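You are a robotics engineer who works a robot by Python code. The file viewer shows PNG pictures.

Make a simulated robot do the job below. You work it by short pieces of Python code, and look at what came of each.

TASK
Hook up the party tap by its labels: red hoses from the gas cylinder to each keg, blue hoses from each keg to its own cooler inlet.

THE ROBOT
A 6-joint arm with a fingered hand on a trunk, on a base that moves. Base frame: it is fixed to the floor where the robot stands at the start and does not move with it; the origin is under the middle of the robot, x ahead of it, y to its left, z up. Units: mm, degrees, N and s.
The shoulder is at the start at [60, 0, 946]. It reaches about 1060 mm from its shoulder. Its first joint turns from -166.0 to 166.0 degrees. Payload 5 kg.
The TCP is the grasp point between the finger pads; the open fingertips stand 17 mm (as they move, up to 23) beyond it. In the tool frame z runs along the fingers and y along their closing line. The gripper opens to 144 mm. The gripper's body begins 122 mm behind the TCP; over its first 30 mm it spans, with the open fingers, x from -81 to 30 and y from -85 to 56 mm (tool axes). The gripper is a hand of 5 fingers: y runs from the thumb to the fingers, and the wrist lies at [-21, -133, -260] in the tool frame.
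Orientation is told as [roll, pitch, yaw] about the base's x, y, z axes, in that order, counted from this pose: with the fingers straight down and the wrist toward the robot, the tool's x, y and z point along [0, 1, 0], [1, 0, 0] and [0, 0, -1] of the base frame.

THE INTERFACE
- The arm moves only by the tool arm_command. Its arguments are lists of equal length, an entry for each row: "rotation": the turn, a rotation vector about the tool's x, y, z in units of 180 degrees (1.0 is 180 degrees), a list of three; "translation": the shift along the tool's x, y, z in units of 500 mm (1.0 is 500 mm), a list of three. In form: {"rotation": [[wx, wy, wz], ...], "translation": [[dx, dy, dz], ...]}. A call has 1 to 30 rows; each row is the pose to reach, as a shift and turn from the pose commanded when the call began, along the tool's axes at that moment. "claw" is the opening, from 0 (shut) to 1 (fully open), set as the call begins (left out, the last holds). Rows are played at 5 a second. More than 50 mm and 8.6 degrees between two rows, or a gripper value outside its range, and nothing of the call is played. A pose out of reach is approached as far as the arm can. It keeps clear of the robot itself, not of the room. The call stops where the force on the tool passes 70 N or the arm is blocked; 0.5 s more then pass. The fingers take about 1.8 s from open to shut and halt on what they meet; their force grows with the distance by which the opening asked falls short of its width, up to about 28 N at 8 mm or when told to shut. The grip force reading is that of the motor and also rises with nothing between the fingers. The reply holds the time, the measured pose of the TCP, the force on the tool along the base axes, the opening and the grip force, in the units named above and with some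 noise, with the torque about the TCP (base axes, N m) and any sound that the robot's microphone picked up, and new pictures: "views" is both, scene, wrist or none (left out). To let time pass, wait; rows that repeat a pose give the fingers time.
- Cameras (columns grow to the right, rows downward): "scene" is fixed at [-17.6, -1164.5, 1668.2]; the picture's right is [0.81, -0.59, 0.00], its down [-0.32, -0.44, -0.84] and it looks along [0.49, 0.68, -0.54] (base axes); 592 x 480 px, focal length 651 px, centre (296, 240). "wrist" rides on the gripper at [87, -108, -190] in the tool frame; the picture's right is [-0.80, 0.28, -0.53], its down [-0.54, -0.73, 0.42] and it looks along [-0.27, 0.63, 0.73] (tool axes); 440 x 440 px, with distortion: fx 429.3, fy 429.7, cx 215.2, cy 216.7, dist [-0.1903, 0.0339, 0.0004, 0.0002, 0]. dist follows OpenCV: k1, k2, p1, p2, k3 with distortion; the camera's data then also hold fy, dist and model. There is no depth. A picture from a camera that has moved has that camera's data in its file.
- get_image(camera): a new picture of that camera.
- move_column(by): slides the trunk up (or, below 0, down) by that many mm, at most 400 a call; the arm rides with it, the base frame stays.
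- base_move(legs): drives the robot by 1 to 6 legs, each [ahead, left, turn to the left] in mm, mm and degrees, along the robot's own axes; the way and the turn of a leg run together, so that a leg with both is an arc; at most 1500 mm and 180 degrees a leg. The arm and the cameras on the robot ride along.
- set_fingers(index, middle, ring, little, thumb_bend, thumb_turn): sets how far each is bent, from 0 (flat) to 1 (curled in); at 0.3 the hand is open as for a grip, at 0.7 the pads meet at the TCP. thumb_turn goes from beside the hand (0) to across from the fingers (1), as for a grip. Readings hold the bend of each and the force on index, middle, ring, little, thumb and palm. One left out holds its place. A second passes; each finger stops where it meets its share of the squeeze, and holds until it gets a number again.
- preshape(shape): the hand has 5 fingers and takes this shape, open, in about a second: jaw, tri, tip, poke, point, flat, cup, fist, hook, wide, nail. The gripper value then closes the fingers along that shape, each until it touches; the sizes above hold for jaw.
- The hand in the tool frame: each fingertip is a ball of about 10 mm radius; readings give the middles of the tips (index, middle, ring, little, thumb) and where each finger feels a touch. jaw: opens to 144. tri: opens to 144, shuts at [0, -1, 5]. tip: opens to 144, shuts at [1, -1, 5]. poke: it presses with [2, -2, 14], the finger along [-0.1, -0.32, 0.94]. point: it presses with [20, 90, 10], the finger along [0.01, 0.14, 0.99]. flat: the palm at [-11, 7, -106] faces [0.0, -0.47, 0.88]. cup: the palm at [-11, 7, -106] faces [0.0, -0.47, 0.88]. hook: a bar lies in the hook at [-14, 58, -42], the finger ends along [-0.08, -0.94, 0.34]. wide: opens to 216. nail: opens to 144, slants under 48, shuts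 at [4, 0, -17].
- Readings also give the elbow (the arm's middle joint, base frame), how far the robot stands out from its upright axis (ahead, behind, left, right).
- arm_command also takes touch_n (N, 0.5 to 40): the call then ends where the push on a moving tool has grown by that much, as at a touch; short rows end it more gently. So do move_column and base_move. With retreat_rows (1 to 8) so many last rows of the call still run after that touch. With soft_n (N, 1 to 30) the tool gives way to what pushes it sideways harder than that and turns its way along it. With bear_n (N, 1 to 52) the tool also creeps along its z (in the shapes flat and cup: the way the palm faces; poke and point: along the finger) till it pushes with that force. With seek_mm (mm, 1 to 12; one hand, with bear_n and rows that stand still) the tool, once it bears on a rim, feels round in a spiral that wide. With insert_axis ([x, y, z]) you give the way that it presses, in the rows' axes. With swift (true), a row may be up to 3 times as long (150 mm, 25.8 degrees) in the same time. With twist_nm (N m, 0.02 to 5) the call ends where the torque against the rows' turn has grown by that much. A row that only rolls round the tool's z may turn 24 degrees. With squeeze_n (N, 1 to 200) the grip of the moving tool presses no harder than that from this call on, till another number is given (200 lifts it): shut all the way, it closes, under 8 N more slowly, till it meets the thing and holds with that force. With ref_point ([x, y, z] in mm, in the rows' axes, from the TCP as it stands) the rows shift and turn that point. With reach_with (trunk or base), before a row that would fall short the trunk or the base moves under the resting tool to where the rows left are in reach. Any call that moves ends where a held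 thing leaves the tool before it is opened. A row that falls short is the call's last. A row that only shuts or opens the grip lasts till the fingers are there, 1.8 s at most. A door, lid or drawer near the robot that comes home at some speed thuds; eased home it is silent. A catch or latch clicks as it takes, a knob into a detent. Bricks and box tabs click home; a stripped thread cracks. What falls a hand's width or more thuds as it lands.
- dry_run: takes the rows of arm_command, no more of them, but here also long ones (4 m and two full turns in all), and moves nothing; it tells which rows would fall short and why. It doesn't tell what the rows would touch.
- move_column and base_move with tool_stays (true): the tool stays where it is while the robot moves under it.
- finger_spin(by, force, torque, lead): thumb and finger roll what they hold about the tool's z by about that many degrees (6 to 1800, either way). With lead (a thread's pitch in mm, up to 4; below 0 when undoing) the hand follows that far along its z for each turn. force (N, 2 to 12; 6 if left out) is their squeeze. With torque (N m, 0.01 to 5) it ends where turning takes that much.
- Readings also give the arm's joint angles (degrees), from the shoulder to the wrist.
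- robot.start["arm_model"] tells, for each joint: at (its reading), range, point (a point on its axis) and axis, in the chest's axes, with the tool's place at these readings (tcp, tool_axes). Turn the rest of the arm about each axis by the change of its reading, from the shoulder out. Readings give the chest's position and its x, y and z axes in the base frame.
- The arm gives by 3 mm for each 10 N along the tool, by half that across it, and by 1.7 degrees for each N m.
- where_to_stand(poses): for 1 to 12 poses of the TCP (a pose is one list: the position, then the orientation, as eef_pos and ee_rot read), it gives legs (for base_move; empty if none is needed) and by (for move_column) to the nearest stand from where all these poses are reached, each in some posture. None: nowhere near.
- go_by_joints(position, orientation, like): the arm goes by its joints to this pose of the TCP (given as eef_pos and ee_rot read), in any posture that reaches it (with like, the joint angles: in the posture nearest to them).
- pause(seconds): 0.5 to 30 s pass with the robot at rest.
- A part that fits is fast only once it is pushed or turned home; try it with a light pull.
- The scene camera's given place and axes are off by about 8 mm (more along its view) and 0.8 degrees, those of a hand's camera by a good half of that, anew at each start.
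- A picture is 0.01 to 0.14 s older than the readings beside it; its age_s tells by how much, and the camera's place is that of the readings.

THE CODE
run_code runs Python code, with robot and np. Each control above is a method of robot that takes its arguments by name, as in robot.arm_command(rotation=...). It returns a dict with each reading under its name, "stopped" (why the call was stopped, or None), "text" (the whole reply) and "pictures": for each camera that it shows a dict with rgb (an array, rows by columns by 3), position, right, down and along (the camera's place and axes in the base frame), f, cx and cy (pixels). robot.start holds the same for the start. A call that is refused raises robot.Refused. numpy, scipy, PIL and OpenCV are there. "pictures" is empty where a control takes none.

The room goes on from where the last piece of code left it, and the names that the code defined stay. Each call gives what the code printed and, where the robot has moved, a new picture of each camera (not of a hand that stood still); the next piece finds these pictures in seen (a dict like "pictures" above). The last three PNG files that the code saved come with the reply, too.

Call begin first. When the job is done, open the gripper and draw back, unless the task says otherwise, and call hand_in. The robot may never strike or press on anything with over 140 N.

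Request:
begin()

```text
The code runs in /workdir/runs/start0.
clock: 0.0
eef_pos: [334.6, -377.1, 1144.0]
ee_rot: [-0.1, 0.0, 0.0]
force: [0.2, -0.9, 0.5]
ft_torque: [0.0, -0.04, 0.04]
opening: 143.7
gripper_force: 0.0
shape: jaw
bend: [0.3, 0.3, 0.3, 0.3, 0.3, 0.97]
finger forces: [0.0, 0.1, 0.0, 0.1, 0.1, 0.0]
fingertips: [[9.2, 81.0, 4.5], [-15.3, 82.4, 5.5], [-38.8, 83.1, -0.1], [-60.5, 79.3, -26.5], [-0.1, -83.1, 3.4]]
joint angles: [70.4, -2.6, 0.0, 83.4, 2.1, 103.8, -101.4]
elbow: [66.1, -21.0, 1302.5]
trunk travel left (down, up): [-355.0, 235.0]
robot x, y, heading: [2.9, -3.8, -0.1]
stands out: [442.0, 319.0, 319.0, 465.0]
chest position: [-1.4, -1.6, 945.8]
chest axes: [[1.0, 0.0, -0.0001], [0.0, 1.0, 0.0005], [0.0001, -0.0005, 1.0]]
at 0 s; pictures: scene, wrist
```

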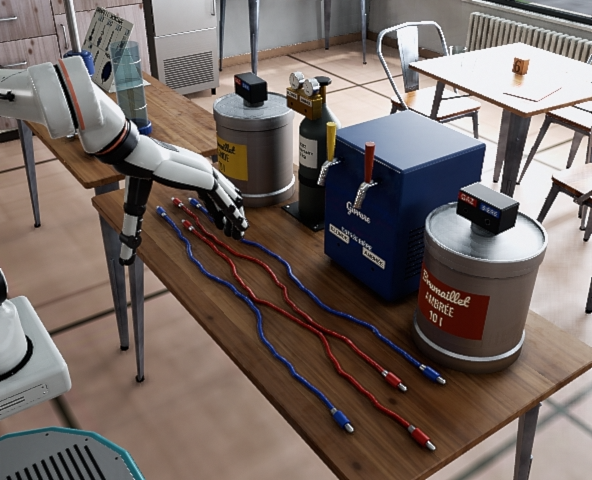

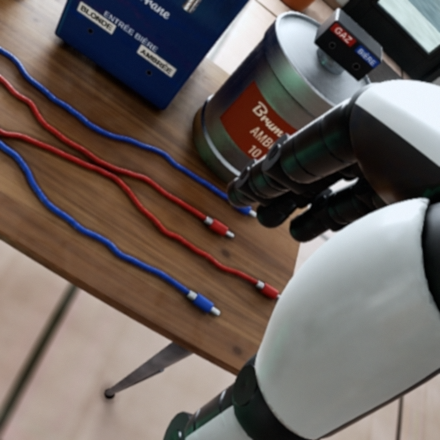

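```python
import json
from PIL import Image
print({k:(v if k!='pictures' else None) for k,v in robot.start.items() if k!='text'})
for c,p in robot.start['pictures'].items():
    print(c,{k:v for k,v in p.items() if k!='rgb'})
p=robot.start['pictures']['scene']
Image.fromarray(p['rgb']).resize((1776,1440),Image.LANCZOS).save('s.png')
p=robot.start['pictures']['wrist']
Image.fromarray(p['rgb']).resize((1320,1320),Image.LANCZOS).save('w.png')
```

```text
{'stopped': None, 'clock': 0.0, 'eef_pos': [334.6, -377.1, 1144.0], 'ee_rot': [-0.1, 0.0, 0.0], 'force': [0.2, -0.9, 0.5], 'ft_torque': [0.0, -0.04, 0.04], 'opening': 143.7, 'gripper_force': 0.0, 'shape': 'jaw', 'bend': [0.3, 0.3, 0.3, 0.3, 0.3, 0.97], 'finger forces': [0.0, 0.1, 0.0, 0.1, 0.1, 0.0], 'fingertips': [[9.2, 81.0, 4.5], [-15.3, 82.4, 5.5], [-38.8, 83.1, -0.1], [-60.5, 79.3, -26.5], [-0.1, -83.1, 3.4]], 'joint angles': [70.4, -2.6, 0.0, 83.4, 2.1, 103.8, -101.4], 'elbow': [66.1, -21.0, 1302.5], 'trunk travel left (down, up)': [-355.0, 235.0], 'robot x, y, heading': [2.9, -3.8, -0.1], 'stands out': [442.0, 319.0, 319.0, 465.0], 'chest position': [-1.4, -1.6, 945.8], 'chest axes': [[1.0, 0.0, -0.0001], [0.0, 1.0, 0.0005], [0.0001, -0.0005, 1.0]], 'pictures': None, 'arm_model': {'at': [70.44, -2.62, 0.0, 83.44, 2.13, 103.78, -101.37], 'range': [[-164.0, 164.0], [-84.0, 118.0], [0.0, 0.0], [2.0, 147.0], [-164.0, 164.0], [-164.0, 164.0], [-172.0, 172.0]], 'point': [[59.9, 0.4, -171.4], [59.9, 0.5, 0.2], [58.3, 5.1, 106.3], [67.6, -20.9, 355.4], [108.9, -137.2, 415.1], [201.1, -396.7, 459.7], [243.2, -396.7, 403.8]], 'axis': [[0.0001, -0.0005, -1.0], [0.9423, 0.3348, -0.0001], [0.0, 0.0, 0.0], [0.9423, 0.3348, -0.0001], [0.3305, -0.9302, 0.16], [0.979, -0.1707, 0.1117], [0.6019, -0.0005, -0.7986]], 'slides': [False,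 False, False, False, False, False, False], 'tcp': [334.4, -375.5, 199.5], 'tool_axes': [[0.0001, 1.0, -0.0006], [1.0, -0.0001, 0.0001], [0.0001, -0.0006, -1.0]]}}
scene {'position': array([  -17.6, -1164.5,  1668.2]), 'right': array([ 0.8108, -0.5853,  0.    ]), 'down': array([-0.316 , -0.4378, -0.8417]), 'along': array([ 0.4926,  0.6825, -0.5399]), 'f': 651.2, 'cx': 296.0, 'cy': 240.0, 'age_s': 0.119}
wrist {'position': array([ 226.3, -289.2, 1334.7]), 'right': array([ 0.2853, -0.7964,  0.5332]), 'down': array([-0.7254, -0.5431, -0.4231]), 'along': array([ 0.6264, -0.2661, -0.7326]), 'f': 429.3, 'cx': 215.2, 'cy': 216.7, 'fy': 429.7, 'dist': array([-0.1903,  0.0339,  0.0004,  0.0002,  0.    ]), 'model': 'radial', 'age_s': 0.047}
at 0 s; pictures: s.png, w.png
```

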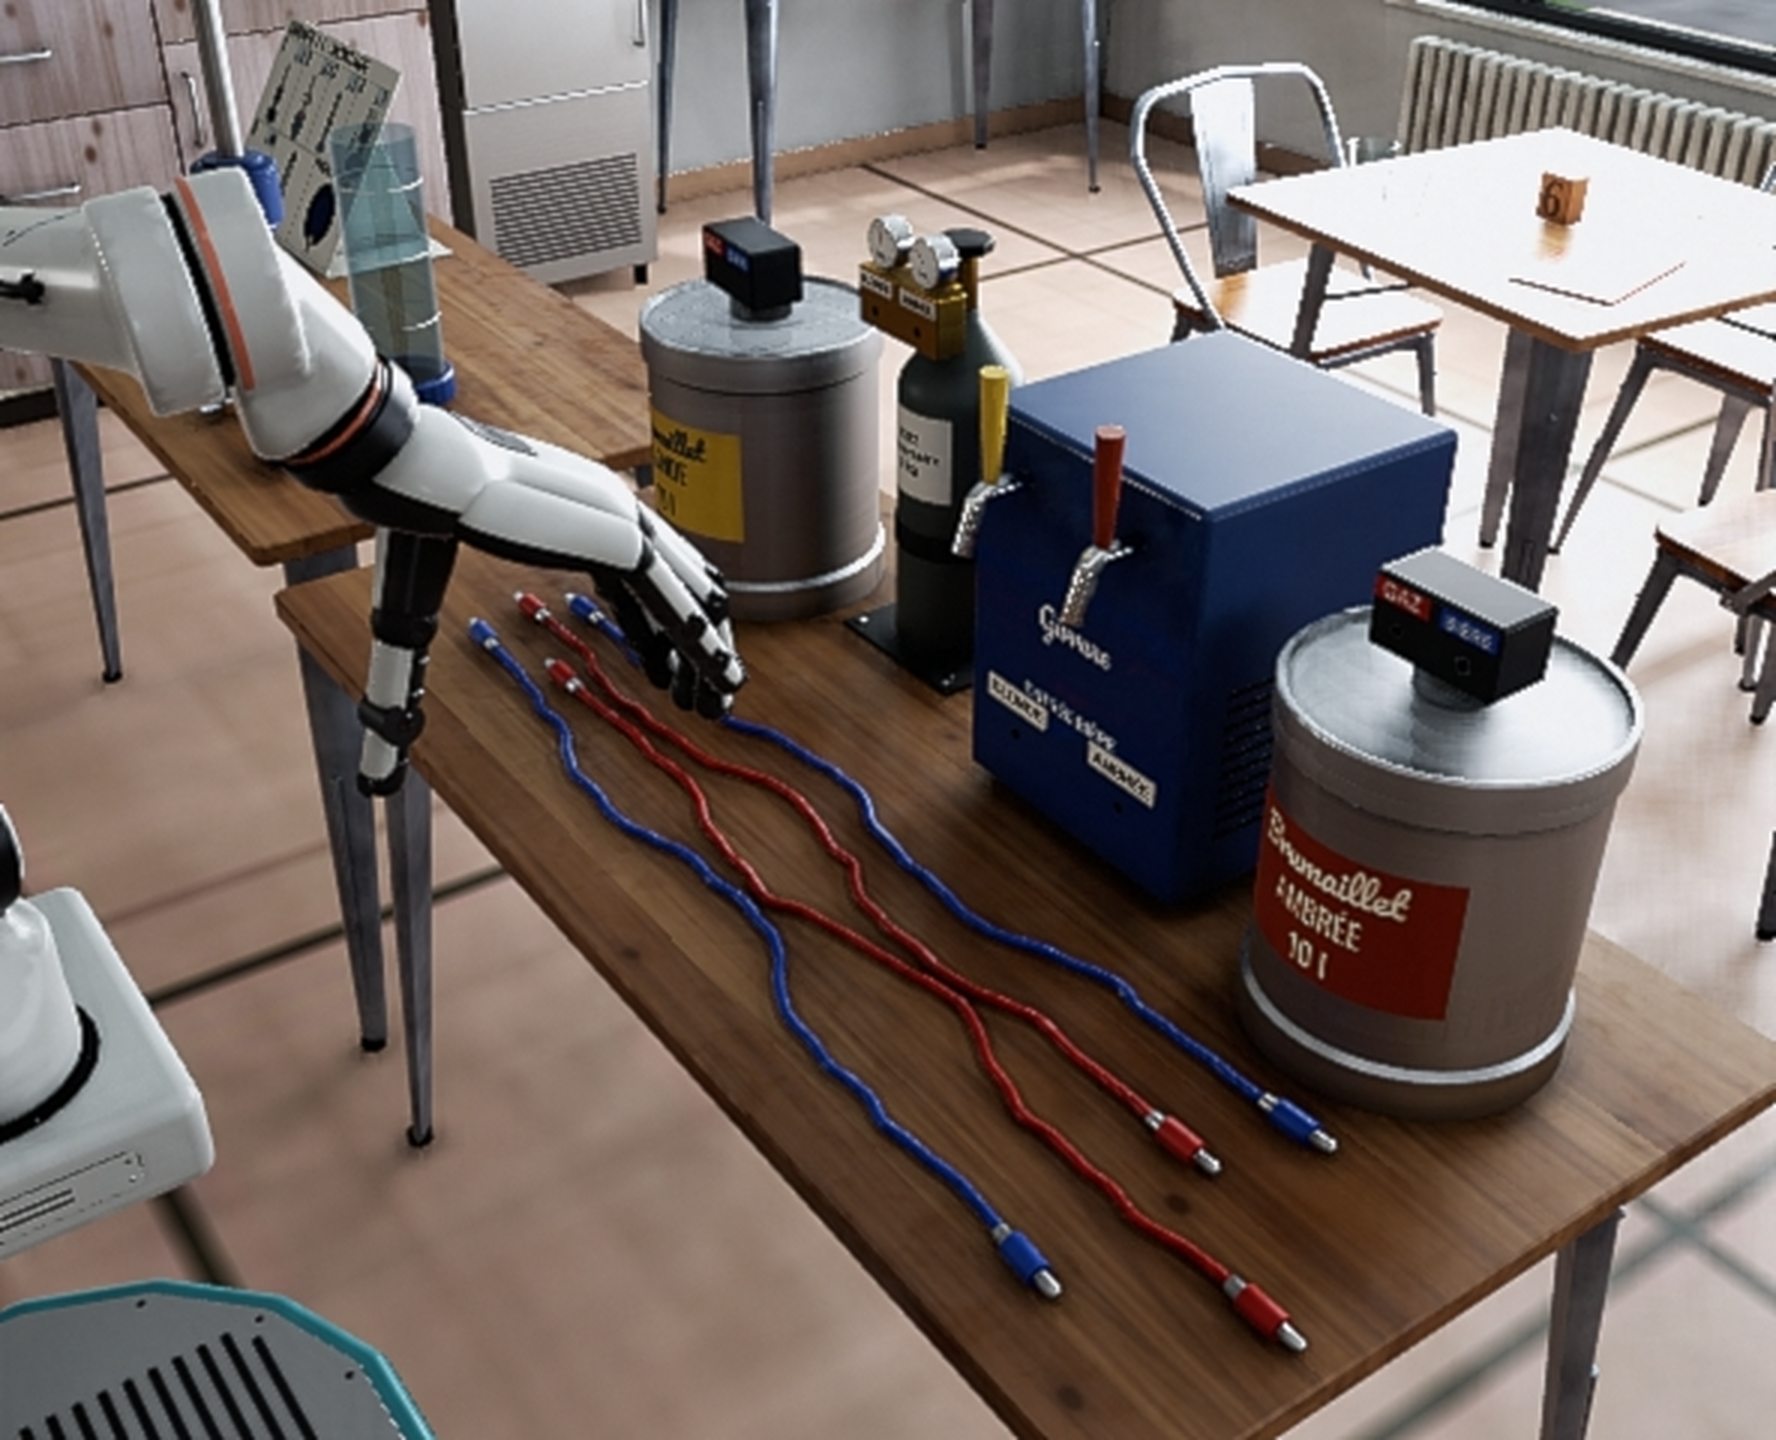

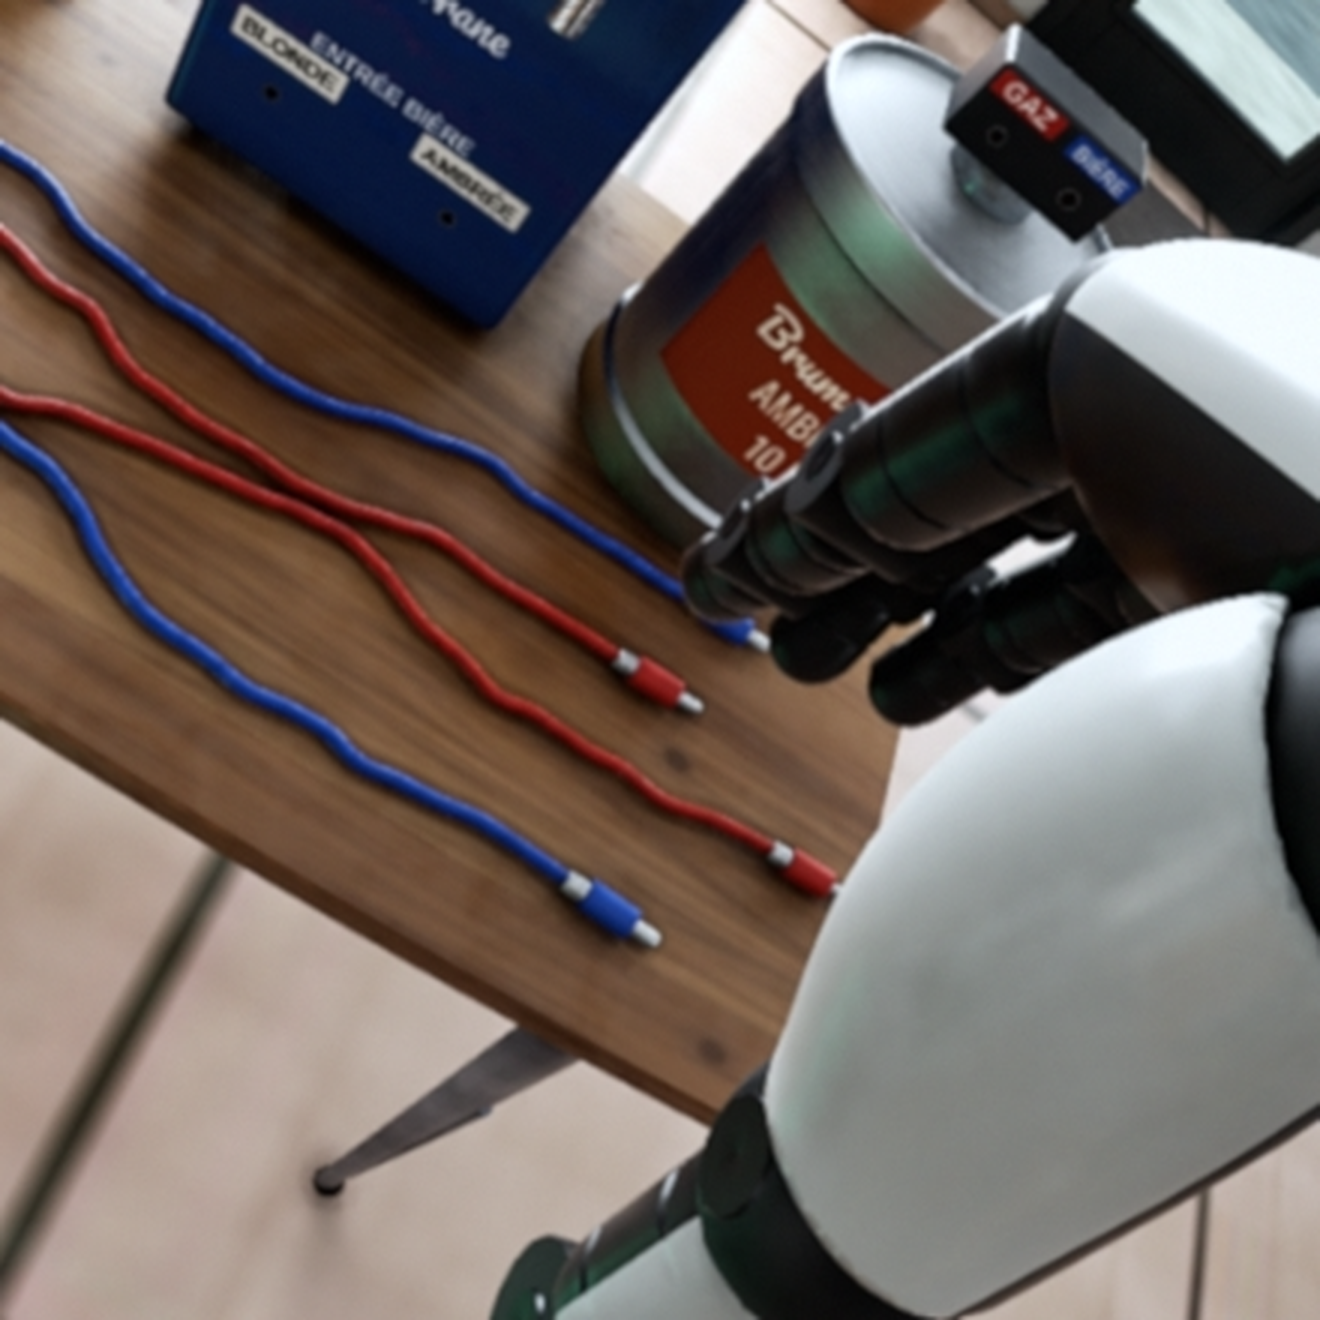

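```python
import cv2, pickle
from scipy.spatial.transform import Rotation as Rot
from scipy.optimize import least_squares
from PIL import ImageDraw
np.set_printoptions(precision=2,suppress=True,linewidth=150)
R0=np.array([[0,1,0],[1,0,0],[0,0,-1.]]).T
def e2R(e): return Rot.from_euler('xyz',e,degrees=True).as_matrix()@R0
def R2e(R): return Rot.from_matrix(R@R0.T).as_euler('xyz',degrees=True)
def Kd(p):
    K=np.array([[p['f'],0,p['cx']],[0,p.get('fy',p['f']),p['cy']],[0,0,1.]])
    return K,np.array(p.get('dist',np.zeros(5)),float)
def camR(p):
    M=np.array([p['right'],p['down'],p['along']],float).T
    U,_,V=np.linalg.svd(M); return U@V
def ray(p,uv):
    K,d=Kd(p)
    n=cv2.undistortPointsIter(np.array([[uv]],float),K,d,None,None,(3,50,1e-9))[0,0]
    v=camR(p)@np.array([n[0],n[1],1]); return np.array(p['position'],float),v/np.linalg.norm(v)
def proj(p,X):
    K,d=Kd(p); X=np.atleast_2d(np.array(X,float))
    Xc=(X-np.array(p['position']))@camR(p)
    return cv2.projectPoints(Xc,np.zeros(3),np.zeros(3),K,d)[0][:,0].squeeze()
def tri(obs):
    A=np.zeros((3,3));b=np.zeros(3);rs=[ray(p,uv) for p,uv in obs]
    for o,v in rs:
        M=np.eye(3)-np.outer(v,v);A+=M;b+=M@o
    X=np.linalg.solve(A,b)
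    return X,np.array([np.linalg.norm(np.cross(X-o,v)) for o,v in rs])
def onplane(p,uv,val,ax=2):
    o,v=ray(p,uv); return o+v*(val-o[ax])/v[ax]
S0=robot.start['pictures']['scene'];W0=robot.start['pictures']['wrist']
def u3(x,y,k=3): return ((x+.5)/k-.5,(y+.5)/k-.5)
for n,a,b in [('coolB',(1016,734),(271,92)),('coolA',(1117,807),(447,218)),('kegAgas',(1396,632),(996,136)),('kegAbeer',(1462,665),(1069,199)),('blue1tip',(1056,1294),(659,941)),('red2tip',(1219,1170),(702,709))]:
    print(n,*tri([(S0,u3(*a)),(W0,u3(*b))]))
print(robot.start['text'])
```

```text
coolB [ 874.58 -118.79  792.91] [14.93 14.93]
coolA [ 867.05 -253.7   798.54] [14.79 14.79]
kegAgas [ 890.07 -469.05 1052.85] [16.51 16.51]
kegAbeer [ 889.72 -523.27 1054.34] [16.25 16.25]
blue1tip [ 545.65 -570.22  745.75] [11.24 11.24]
red2tip [ 700.87 -549.6   743.76] [13.08 13.08]
clock: 0.0
eef_pos: [334.6, -377.1, 1144.0]
ee_rot: [-0.1, 0.0, 0.0]
force: [0.2, -0.9, 0.5]
ft_torque: [0.0, -0.04, 0.04]
opening: 143.7
gripper_force: 0.0
shape: jaw
bend: [0.3, 0.3, 0.3, 0.3, 0.3, 0.97]
finger forces: [0.0, 0.1, 0.0, 0.1, 0.1, 0.0]
fingertips: [[9.2, 81.0, 4.5], [-15.3, 82.4, 5.5], [-38.8, 83.1, -0.1], [-60.5, 79.3, -26.5], [-0.1, -83.1, 3.4]]
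joint angles: [70.4, -2.6, 0.0, 83.4, 2.1, 103.8, -101.4]
elbow: [66.1, -21.0, 1302.5]
trunk travel left (down, up): [-355.0, 235.0]
robot x, y, heading: [2.9, -3.8, -0.1]
stands out: [442.0, 319.0, 319.0, 465.0]
chest position: [-1.4, -1.6, 945.8]
chest axes: [[1.0, 0.0, -0.0001], [0.0, 1.0, 0.0005], [0.0001, -0.0005, 1.0]]
at 0 s; pictures: none, as the robot has not moved
```

```python
def crop(p,box,k=4):
    im=Image.fromarray(p['rgb'] if isinstance(p,dict) else p).crop(box); return im.resize((int(im.width*k),int(im.height*k)),Image.LANCZOS)
def sheet(ims,cols,name):
    w=max(i.width for i in ims);h=max(i.height for i in ims);rows=(len(ims)+cols-1)//cols
    S=Image.new('RGB',(w*cols,h*rows))
    for k,i in enumerate(ims): S.paste(i,((k%cols)*w,(k//cols)*h))
    S.save(name)
Z=[[0,0,0]]
ims=[];ims2=[]
for sh in ['tri','tip','nail']:
    r=robot.preshape(shape=sh)
    print(sh,r['bend'],r['fingertips'])
    for op in [0.3,0.14]:
        r=robot.arm_command(rotation=Z*2,translation=Z*2,claw=op,views='both')
        print('  ',op,r['opening'],r['bend'],r['fingertips'])
    ims.append(crop(r['pictures']['scene'],(60,90,280,290),2.7));ims2.append(crop(r['pictures']['wrist'],(0,0,440,440),1.35))
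sheet(ims+ims2,3,'a.png')
```

```text
tri [0.31, 0.3, 0.94, 0.92, 0.31, 0.97] [[12.4, 81.1, 4.9], [-12.5, 81.8, 5.8], [-36.3, -9.8, -75.1], [-52.3, -13.9, -79.4], [-0.1, -83.1, 3.4]]
   0.3 41.3 [0.58, 0.58, 0.95, 0.96, 0.59, 1.0] [[12.9, 31.3, 6.1], [-12.0, 31.7, 4.7], [-35.1, -10.6, -78.8], [-51.4, -11.4, -86.5], [0.0, -32.1, 3.9]]
   0.14 20.3 [0.64, 0.65, 0.95, 0.96, 0.65, 1.0] [[12.1, 20.0, 4.8], [-12.0, 20.6, 5.1], [-35.1, -10.6, -78.8], [-52.1, -11.9, -88.1], [-0.2, -21.6, 4.5]]
tip [0.31, 0.91, 0.95, 0.96, 0.32, 0.98] [[1.4, 78.0, 5.8], [-11.8, -7.5, -62.2], [-35.3, -10.8, -78.3], [-52.1, -11.9, -88.1], [-1.1, -82.3, 3.3]]
   0.3 42.8 [0.57, 0.93, 0.95, 0.96, 0.58, 1.0] [[1.1, 31.5, 6.0], [-12.1, -5.3, -67.0], [-36.5, -9.8, -79.1], [-52.1, -11.9, -88.1], [0.1, -32.7, 3.7]]
   0.14 17.2 [0.64, 0.93, 0.95, 0.96, 0.65, 1.0] [[2.0, 19.6, 6.5], [-12.1, -5.3, -67.0], [-34.0, -10.2, -77.7], [-52.6, -12.0, -86.8], [0.3, -21.1, 4.0]]
nail [0.31, 0.93, 0.95, 0.96, 0.33, 0.97] [[0.3, 80.1, 4.5], [-12.1, -5.3, -67.0], [-34.0, -10.2, -77.7], [-52.6, -12.0, -86.8], [-0.1, -82.0, 2.9]]
   0.3 39.8 [0.69, 0.93, 0.95, 0.96, 0.48, 1.0] [[2.3, 31.8, -16.0], [-12.1, -5.3, -67.0], [-35.5, -9.9, -78.8], [-52.1, -11.6, -88.4], [1.9, -33.5, -18.4]]
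   0.14 20.9 [0.72, 0.93, 0.95, 0.96, 0.49, 1.0] [[4.0, 20.9, -16.0], [-12.1, -5.3, -67.0], [-35.1, -10.4, -78.2], [-52.3, -11.7, -87.1], [3.3, -21.7, -18.3]]
at 16 s; pictures: scene, wrist, a.png
```

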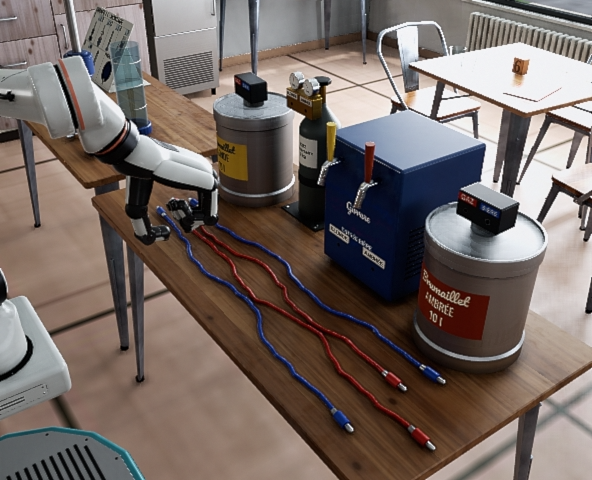

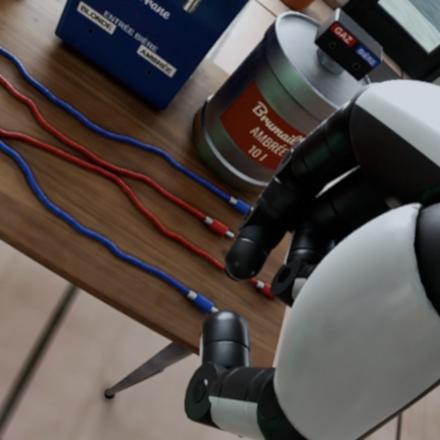

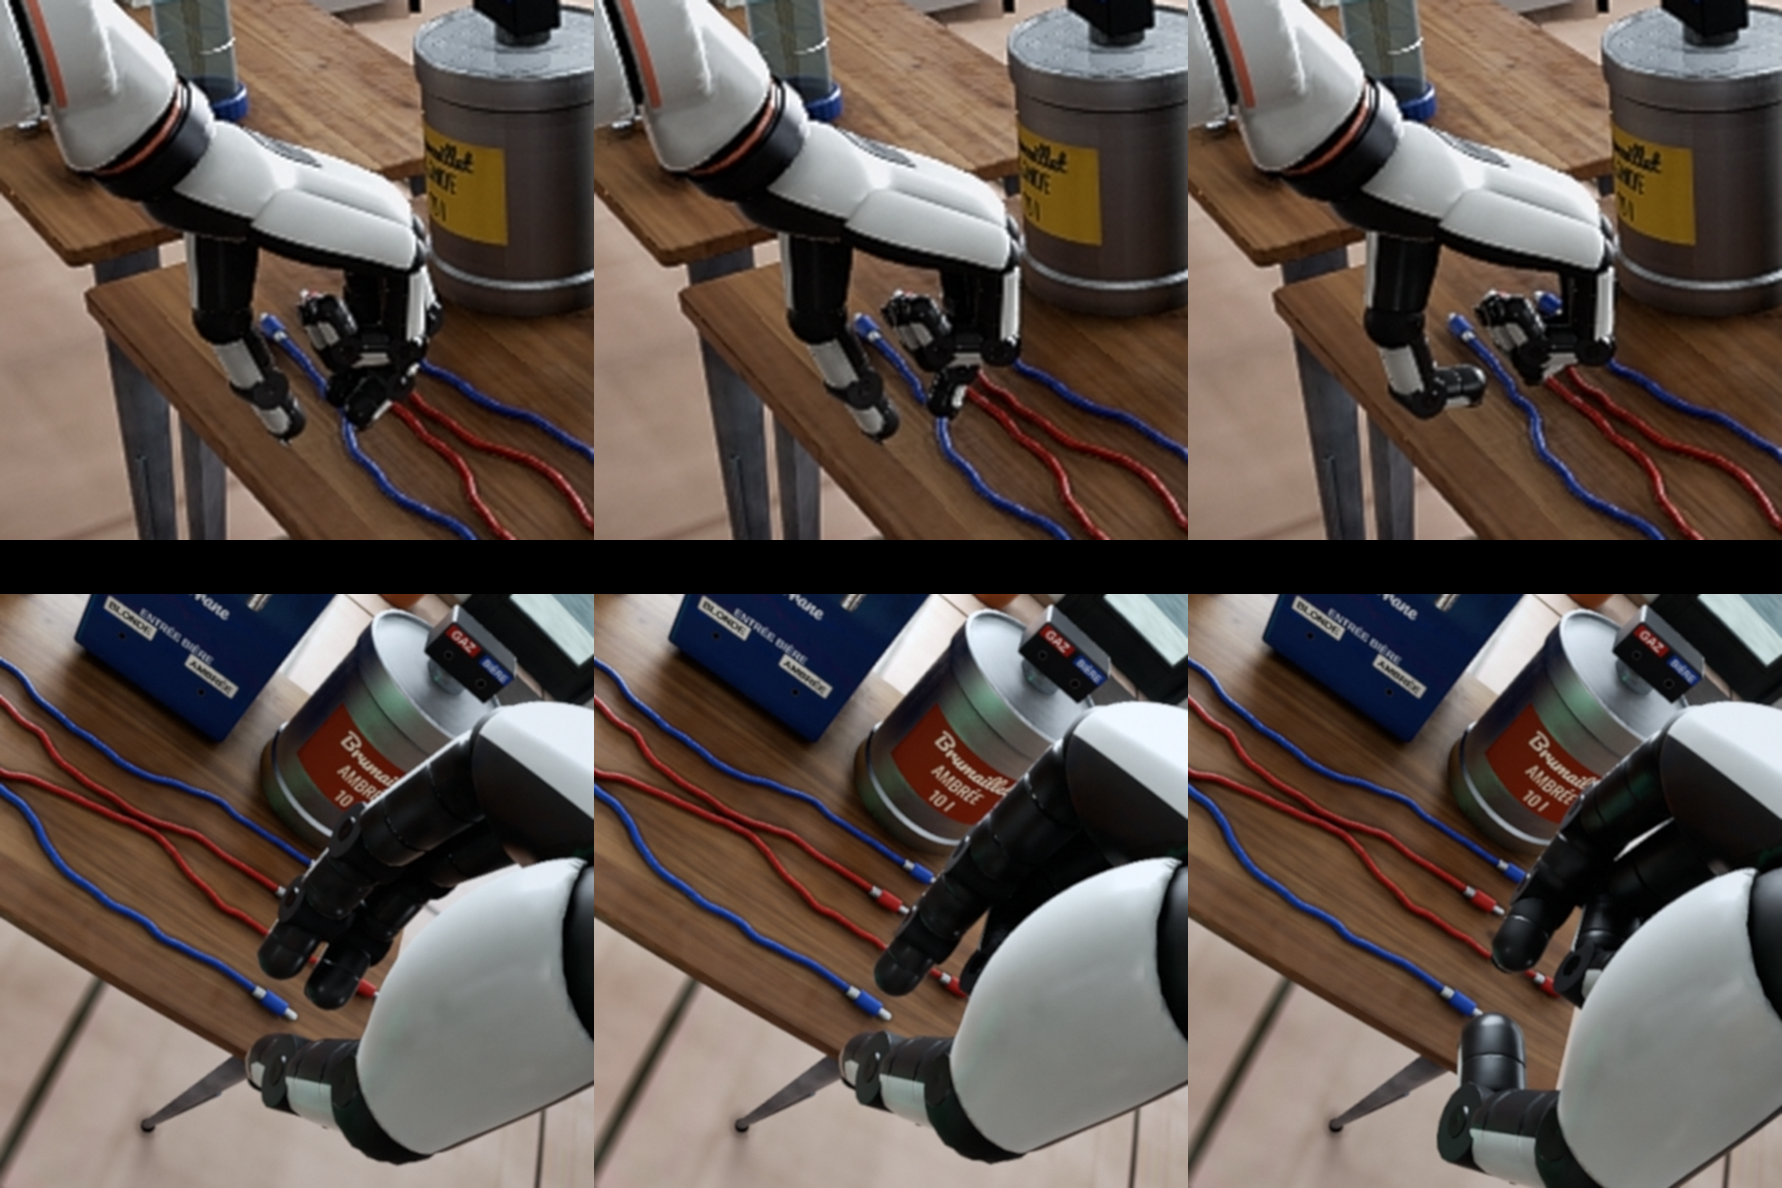

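```python
AM=robot.start['arm_model']
q0=np.array(AM['at']);PT=np.array(AM['point']);AX=np.array(AM['axis']);RNG=np.array(AM['range'])
TR0=np.array(AM['tool_axes']).T;TP0=np.array(AM['tcp'])
JI=[0,1,3,4,5,6]
def fk(q,pts=False):
    R=np.eye(3);t=np.zeros(3);P=[]
    for i in JI:
        P.append(R@PT[i]+t)
        Ri=Rot.from_rotvec(AX[i]/np.linalg.norm(AX[i])*np.radians(q[i]-q0[i])).as_matrix()
        t=R@(PT[i]-Ri@PT[i])+t;R=R@Ri
    if pts: return R@TP0+t,R@TR0,np.array(P)
    return R@TP0+t,R@TR0
def ik(p,R,qs,chest=None,cR=None):
    if chest is None: chest=np.array(L['chest position']);cR=np.array(L['chest axes']).T
    if cR is None: cR=np.eye(3)
    pl=cR.T@(np.array(p)-chest);Rl=cR.T@R
    def f(x):
        q=np.zeros(7);q[JI]=x;a,b=fk(q)
        return np.r_[a-pl,300*Rot.from_matrix(b@Rl.T).as_rotvec()]
    x0=np.clip(np.array(qs)[JI],RNG[JI,0]+.01,RNG[JI,1]-.01)
    s=least_squares(f,x0,bounds=(RNG[JI,0],RNG[JI,1]),max_nfev=60)
    q=np.zeros(7);q[JI]=s.x
    return q,np.linalg.norm(s.fun)
L=robot.preshape(shape='tip')
A=[]
for i in range(8):
    L=robot.pause(seconds=0.5);A.append(L['eef_pos']+L['ee_rot']+L['force']+L['robot x, y, heading']+L['chest position'])
print(np.array(A))
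g=robot.get_image(camera='wrist');print(g.keys());print(g['text'])
for i in range(3):
    g=robot.get_image(camera='wrist');print({k:np.round(v,4).tolist() for k,v in g['pictures']['wrist'].items() if k in('position','right','along')})
```

```text
[[ 334.6 -377.1 1144.    -0.1    0.     0.    -0.1   -0.7    0.1    2.9   -3.8   -0.1   -1.4   -1.6  945.8]
 [ 334.6 -377.1 1144.    -0.1    0.     0.    -0.4   -0.6   -0.9    2.9   -3.8   -0.1   -1.4   -1.6  945.8]
 [ 334.6 -377.1 1144.    -0.1    0.     0.     0.2    0.2   -0.5    2.9   -3.8   -0.1   -1.4   -1.6  945.8]
 [ 334.6 -377.1 1144.    -0.1    0.     0.    -0.4    0.7    0.2    2.9   -3.8   -0.1   -1.4   -1.6  945.8]
 [ 334.6 -377.1 1144.    -0.1    0.     0.     0.2    0.6    0.5    2.9   -3.8   -0.1   -1.4   -1.6  945.8]
 [ 334.6 -377.1 1144.    -0.1    0.     0.     0.7   -0.6    0.5    2.9   -3.8   -0.1   -1.4   -1.6  945.8]
 [ 334.6 -377.1 1144.    -0.1    0.     0.     1.2   -0.5    0.2    2.9   -3.8   -0.1   -1.4   -1.6  945.8]
 [ 334.6 -377.1 1144.    -0.1    0.     0.     0.1    0.6    0.5    2.9   -3.8   -0.1   -1.4   -1.6  945.8]]
dict_keys(['stopped', 'text', 'taken', 'pictures'])
taken
{'position': [226.3, -289.2, 1334.7], 'right': [0.2853, -0.7964, 0.5332], 'along': [0.6265, -0.2661, -0.7325]}
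{'position': [226.3, -289.2, 1334.7], 'right': [0.2853, -0.7964, 0.5332], 'along': [0.6265, -0.2661, -0.7325]}
{'position': [226.3, -289.2, 1334.7], 'right': [0.2853, -0.7964, 0.5332], 'along': [0.6265, -0.2661, -0.7325]}
at 21 s; pictures: scene, wrist
```

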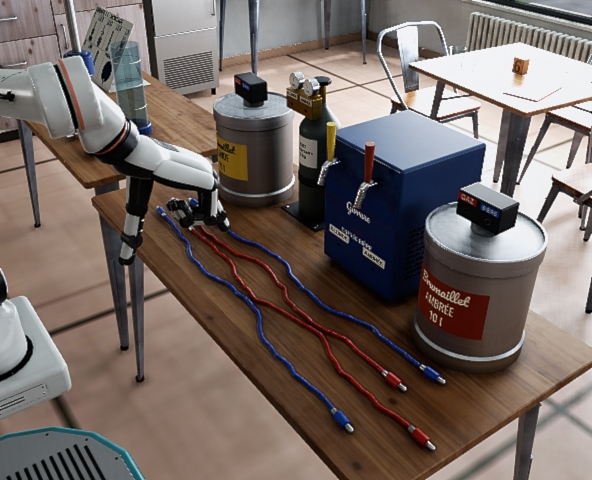

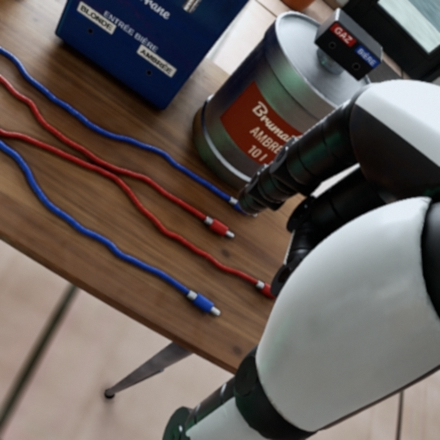

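```python
def pose(r=None):
    r=r or L
    return np.array(r['eef_pos'],float),e2R(r['ee_rot'])
def rows_to(p,R,step=25,dstep=5,hold=1,frm=None):
    p0,Rc=frm or pose()
    dp=Rc.T@(np.array(p,float)-p0);rv=Rot.from_matrix(Rc.T@R).as_rotvec()
    n=int(max(1,np.ceil(np.linalg.norm(dp)/step),np.ceil(np.degrees(np.linalg.norm(rv))/dstep)))
    s=list(np.arange(1,n+1)/n)+[1]*hold
    return [(rv*k/np.pi).tolist() for k in s],[(dp*k/500).tolist() for k in s]
def path_ok(p,R,verbose=False,frm=None,q=None,chest=None):
    p0,Rc=frm or pose();q=np.array(L['joint angles']) if q is None else q
    rv=Rot.from_matrix(Rc.T@R).as_rotvec()
    n=int(max(1,np.ceil(np.linalg.norm(p-p0)/40),np.ceil(np.degrees(np.linalg.norm(rv))/7)))
    worst=0;jump=0;m5=999
    for k in np.arange(1,n+1)/n:
        q2,e=ik(p0+(p-p0)*k,Rc@Rot.from_rotvec(rv*k).as_matrix(),q,chest)
        jump=max(jump,np.abs(q2-q).max());q=q2;worst=max(worst,e);m5=min(m5,abs(q[5]))
        if verbose: print(np.round(k,2),q,round(e,1))
    return worst,jump,m5,q
def st(r=None):
    r=r or L
    print('t',r['clock'],'pos',r['eef_pos'],'rot',r['ee_rot'],'F',r['force'],'op',r['opening'],'ff',r['finger forces'],'q',r['joint angles'],'STOP:' if r['stopped'] else '',r['stopped'] or '', [l for l in r['text'].split('\n') if 'sound' in l or 'heard' in l or 'click' in l])
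def move(p,R=None,step=25,dstep=5,check=True,quiet=False,**kw):
    global L
    p=np.array(p,float);R=pose()[1] if R is None else R
    if check:
        w,j,m5,q=path_ok(p,R)
        if w>2 or j>30: raise Exception(f'path bad worst {w:.1f} jump {j:.1f} m5 {m5:.1f} q {q}')
    while True:
        ro,tr=rows_to(p,R,step,dstep)
        last=len(ro)<=30
        L=robot.arm_command(rotation=ro[:30],translation=tr[:30],**kw)
        if last or L['stopped']: break
    if not quiet or L['stopped']: st()
    return L
def Rz(a): return Rot.from_euler('z',a,degrees=True).as_matrix()
def Rx(a): return Rot.from_euler('x',a,degrees=True).as_matrix()
def Ry(a): return Rot.from_euler('y',a,degrees=True).as_matrix()
def gR(head,th,roll=0,pitch=0):
    # plug heading (deg, 0=+X), tilt th of plug axis from tool x toward tool z, roll about the plug axis
    t=np.radians(th)
    B=np.array([[np.cos(t),0,np.sin(t)],[0,-1,0],[np.sin(t),0,-np.cos(t)]]).T
    return Rz(head)@Ry(pitch)@Rx(roll)@B
SH=[]
def shot(tag=''):
    g=robot.get_image(camera='wrist')['pictures']['wrist'];g=dict(g);g['tcp']=pose();g['tag']=tag;g['L']={k:v for k,v in L.items() if k not in('pictures','text')};SH.append(g);return g
W0=dict(W0);W0['tcp']=pose(robot.start)
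Rt=W0['tcp'][1];CT=Rt.T@(W0['position']-W0['tcp'][0]);CR=Rt.T@camR(W0);print(CT,CR)
qs=np.array(L['joint angles'])
for name,p,R in [('coolB',(850,-119,795),gR(0,35)),('coolA',(850,-254,795),gR(0,35)),('kegA',(865,-523,1053),gR(0,35)),('pickR',(545,-540,745),gR(-90,35)),('pickR2',(700,-520,745),gR(-90,35,-25))]:
    for ch in [(0,0,946),(100,0,946),(100,0,1100),(100,-300,1100)]:
        q,e=ik(p,R,qs,np.array(ch));print(name,ch,q,round(e,1))
for n,uv in [('tableFL',(277,603)),('tableFront',(1020,1438)),('L1',(478,622)),('L2',(551,664)),('L3',(520,596)),('L4',(572,598)),('R1',(1056,1294)),('R2',(1302,1346)),('R3',(1219,1170)),('R4',(1333,1148))]:
    print(n,onplane(S0,u3(*uv),740))
```

```text
[  87.57 -108.3  -190.85] [[-0.8  -0.54 -0.26]
 [ 0.29 -0.73  0.63]
 [-0.53  0.42  0.73]]
coolB (0, 0, 946) [ -1.26  40.54   0.    82.94 129.3  -50.   -19.43] 0.0
coolB (100, 0, 946) [ -1.5   26.83   0.   105.67 118.75 -46.29  -7.67] 0.0
coolB (100, 0, 1100) [ -1.51  44.47   0.   104.02  98.18 -44.04  17.14] 0.0
coolB (100, -300, 1100) [-30.94  53.87   0.    84.58 134.56 -66.81  15.75] 0.0
coolA (0, 0, 946) [ 11.01  42.31   0.    79.92 126.92 -39.75 -31.45] 0.0
coolA (100, 0, 946) [ 13.05  28.61   0.   102.84 111.09 -34.3  -17.49] 0.0
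coolA (100, 0, 1100) [ 13.04  45.82   0.   101.19  83.63 -34.79  14.25] 0.0
coolA (100, -300, 1100) [-18.86  47.42   0.    97.82 118.61 -55.57  17.04] 0.0
kegA (0, 0, 946) [ 31.51  61.97   0.    11.76 -37.03  66.53  55.7 ] 30.8
kegA (100, 0, 946) [ 35.94  40.03   0.    46.8  -31.87  54.41  58.26] 0.0
kegA (100, 0, 1100) [ 35.95  41.12   0.    66.57 159.68 -31.63 -85.79] 0.0
kegA (100, -300, 1100) [  9.52  21.58   0.    96.87 -70.04  43.24 122.48] 0.0
pickR (0, 0, 946) [  29.17   46.72    0.     91.26  -82.61   73.65 -172.  ] 130.4
pickR (100, 0, 946) [  34.04   40.16    0.    102.76  -84.33   71.61 -172.  ] 103.4
pickR (100, 0, 1100) [  34.83   58.27    0.     90.82  -81.58   69.16 -172.  ] 65.9
pickR (100, -300, 1100) [   7.61   50.71    0.    103.06  -59.12   81.52 -172.  ] 9.4
pickR2 (0, 0, 946) [  21.62   86.77    0.     15.52  164.   -130.75   17.7 ] 114.5
pickR2 (100, 0, 946) [  25.09   78.77    0.     32.55  164.   -129.58   22.99] 66.6
pickR2 (100, 0, 1100) [  25.04   95.26    0.     20.64  164.   -124.22   24.52] 70.7
pickR2 (100, -300, 1100) [   3.48   68.15    0.     76.13  164.   -103.33   45.65] 133.4
tableFL [471.5  528.91 740.  ]
tableFront [ 453.72 -636.82  740.  ]
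L1 [613.43 380.68 740.  ]
L2 [633.61 270.09 740.  ]
L3 [669.29 403.39 740.  ]
L4 [708.6  370.07 740.  ]
R1 [ 535.99 -569.86  740.  ]
R2 [ 628.13 -684.23  740.  ]
R3 [ 687.33 -553.18  740.  ]
R4 [ 761.79 -582.65  740.  ]
at 21 s; pictures: none, as the robot has not moved
```

```python
L=robot.arm_command(rotation=Z,translation=Z,claw=0.3)
shot('start')
ims=[]
for p,e in [((480,-330,1130),(0,-5,5)),((520,-150,1120),(0,-10,15)),((540,30,1120),(0,-10,20)),((540,200,1120),(0,-10,15)),((520,300,1100),(0,10,10))]:
    move(p,e2R(e),step=35,dstep=6)
    g=shot();ims.append(crop(g,(0,0,440,440),1.5))
sheet(ims,3,'a.png')
```

```text
t 25.5 pos [481.4, -328.9, 1129.6] rot [0.3, -5.0, 5.1] F [0.6, -0.5, 0.7] op 39.7 ff [0.1, 0.1, 0.0, 0.0, 0.0, 0.1] q [53.5, 1.4, 0.0, 82.8, 10.4, 88.6, -87.8]   []
t 27.3 pos [520.3, -150.4, 1118.8] rot [-0.5, -9.9, 14.8] F [0.1, 0.6, -0.4] op 39.7 ff [0.0, 0.0, 0.0, 0.0, 0.2, 0.0] q [35.9, -13.6, 0.0, 101.5, 17.7, 75.2, -80.5]   []
t 29.1 pos [539.2, 30.5, 1122.0] rot [0.0, -10.2, 20.1] F [-0.9, -0.7, -0.3] op 39.7 ff [0.0, 0.1, 0.0, 0.1, 0.0, 0.0] q [8.9, -19.9, 0.0, 106.6, 9.7, 62.1, -54.0]   []
t 31.3 pos [539.7, 199.4, 1120.0] rot [0.3, -10.0, 14.9] F [0.8, -0.2, -0.1] op 39.7 ff [0.1, 0.1, 0.0, 0.0, 0.0, 0.1] q [-22.8, -17.2, 0.0, 104.6, -22.0, 53.7, -3.3]   []
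t 33.3 pos [519.5, 298.4, 1101.5] rot [-0.1, 10.1, 9.8] F [-1.7, 0.3, -0.5] op 39.7 ff [0.1, 0.1, 0.0, 0.0, 0.0, 0.0] q [-34.7, 2.9, 0.0, 80.7, -36.4, 85.6, 1.2]   []
at 33 s; pictures: scene, wrist, a.png
```

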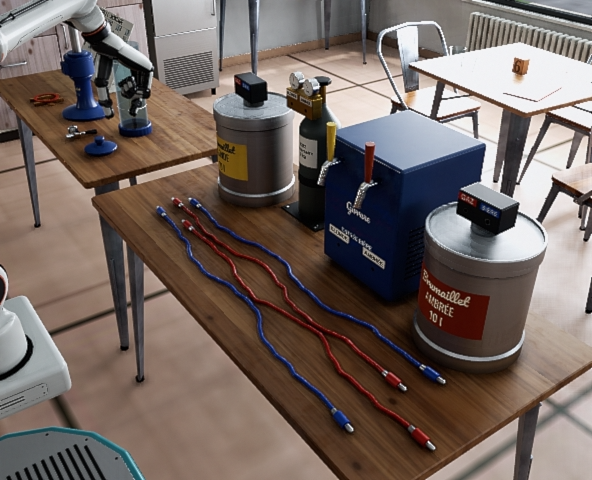

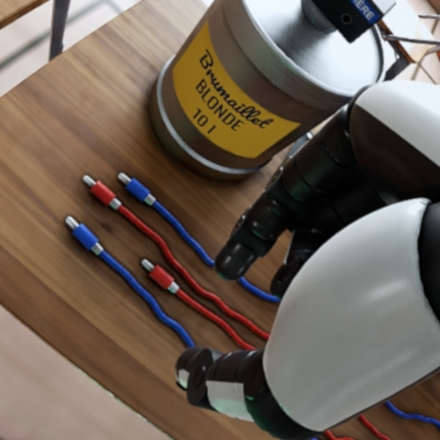

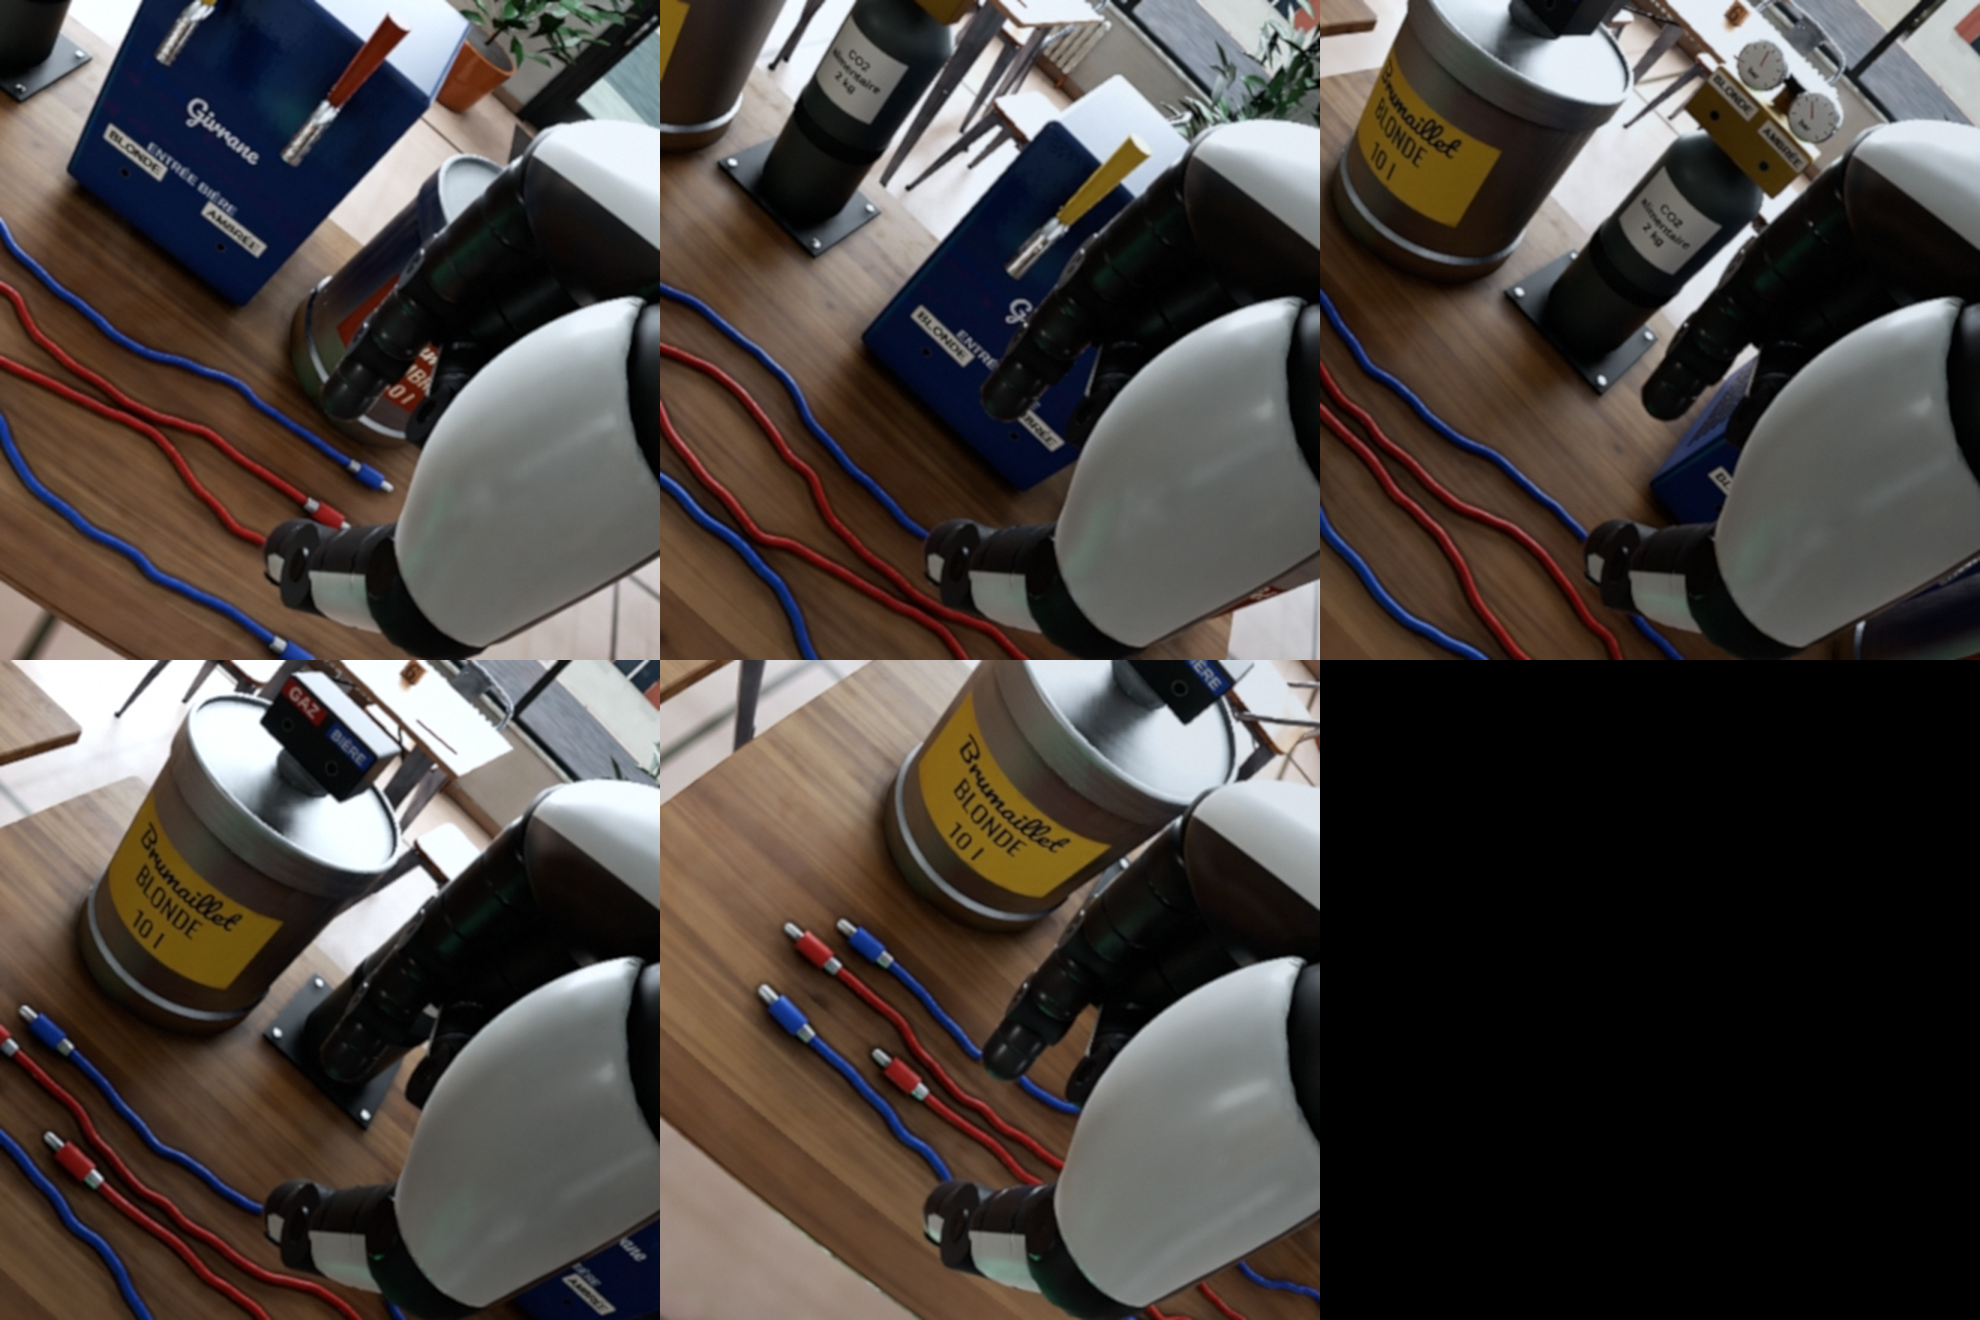

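```python
def u(x,y,k,ox=0,oy=0): return ((x-ox+.5)/k-.5,(y-oy+.5)/k-.5)
a=lambda i,x,y:(SH[i],u(x,y,1.5,((i-1)%3)*660,((i-1)//3)*660))
s=lambda x,y:(S0,u3(x,y))
w=lambda x,y:(W0,u3(x,y))
for n,o in [('coolB',[w(271,92),a(1,124,172),a(2,926,352)]),('coolA',[w(447,218),a(1,221,247),a(2,1015,436)]),
 ('kegBgas',[a(4,287,724),a(3,1550,3)]),('kegBbeer',[a(4,332,769),a(5,1180,688)]),
 ('regB',[a(3,1714,115),s(875,313)]),('regA',[a(3,1764,167),s(917,332)]),
 ('screw',[a(1,17,92),a(2,815,244),a(3,1602,381),a(4,365,1114)]),('spoutB',[a(1,164,61),a(2,1014,273)]),('spoutA',[a(1,291,160),w(565,30)]),
 ('handleB',[a(2,1140,142),s(993,372)]),('handleA',[a(1,397,22),s(1110,432)]),('L1',[a(4,48,1134),a(5,875,1051)]),('L4',[a(4,23,1009),a(5,841,922)]),('coolcornerL',[a(1,68,172),a(2,864,337)]),('coolcornerR',[a(1,243,305),a(2,1022,491),w(488,327)])]:
    print(n,*tri(o))
```

```text
coolB [ 847.76 -125.94  834.39] [0.76 0.67 0.27]
coolA [ 847.05 -253.61  835.04] [1.32 0.94 0.45]
kegBgas [1105.24  447.48  973.33] [1.41 1.41]
kegBbeer [ 898.03  334.6  1064.35] [1.85 1.85]
regB [ 924.55  157.83 1067.46] [17.58 17.58]
regA [ 922.51   93.46 1069.49] [16.18 16.18]
screw [926.22  55.5  762.76] [5.07 1.86 1.82 3.65]
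spoutB [ 787.42 -126.3  1015.72] [0.23 0.23]
spoutA [ 792.96 -253.69 1012.9 ] [0.51 0.51]
handleB [ 825.55 -127.52 1131.43] [16.01 16.01]
handleA [ 827.32 -253.96 1129.22] [15.32 15.32]
L1 [652.37 297.66 747.53] [1.73 1.73]
L4 [728.74 402.5  746.27] [2.23 2.23]
coolcornerL [855.86 -67.92 777.17] [1.57 1.57]
coolcornerR [ 851.2 -312.5  779.1] [2.08 1.1  1.24]
at 33 s; pictures: none, as the robot has not moved
```

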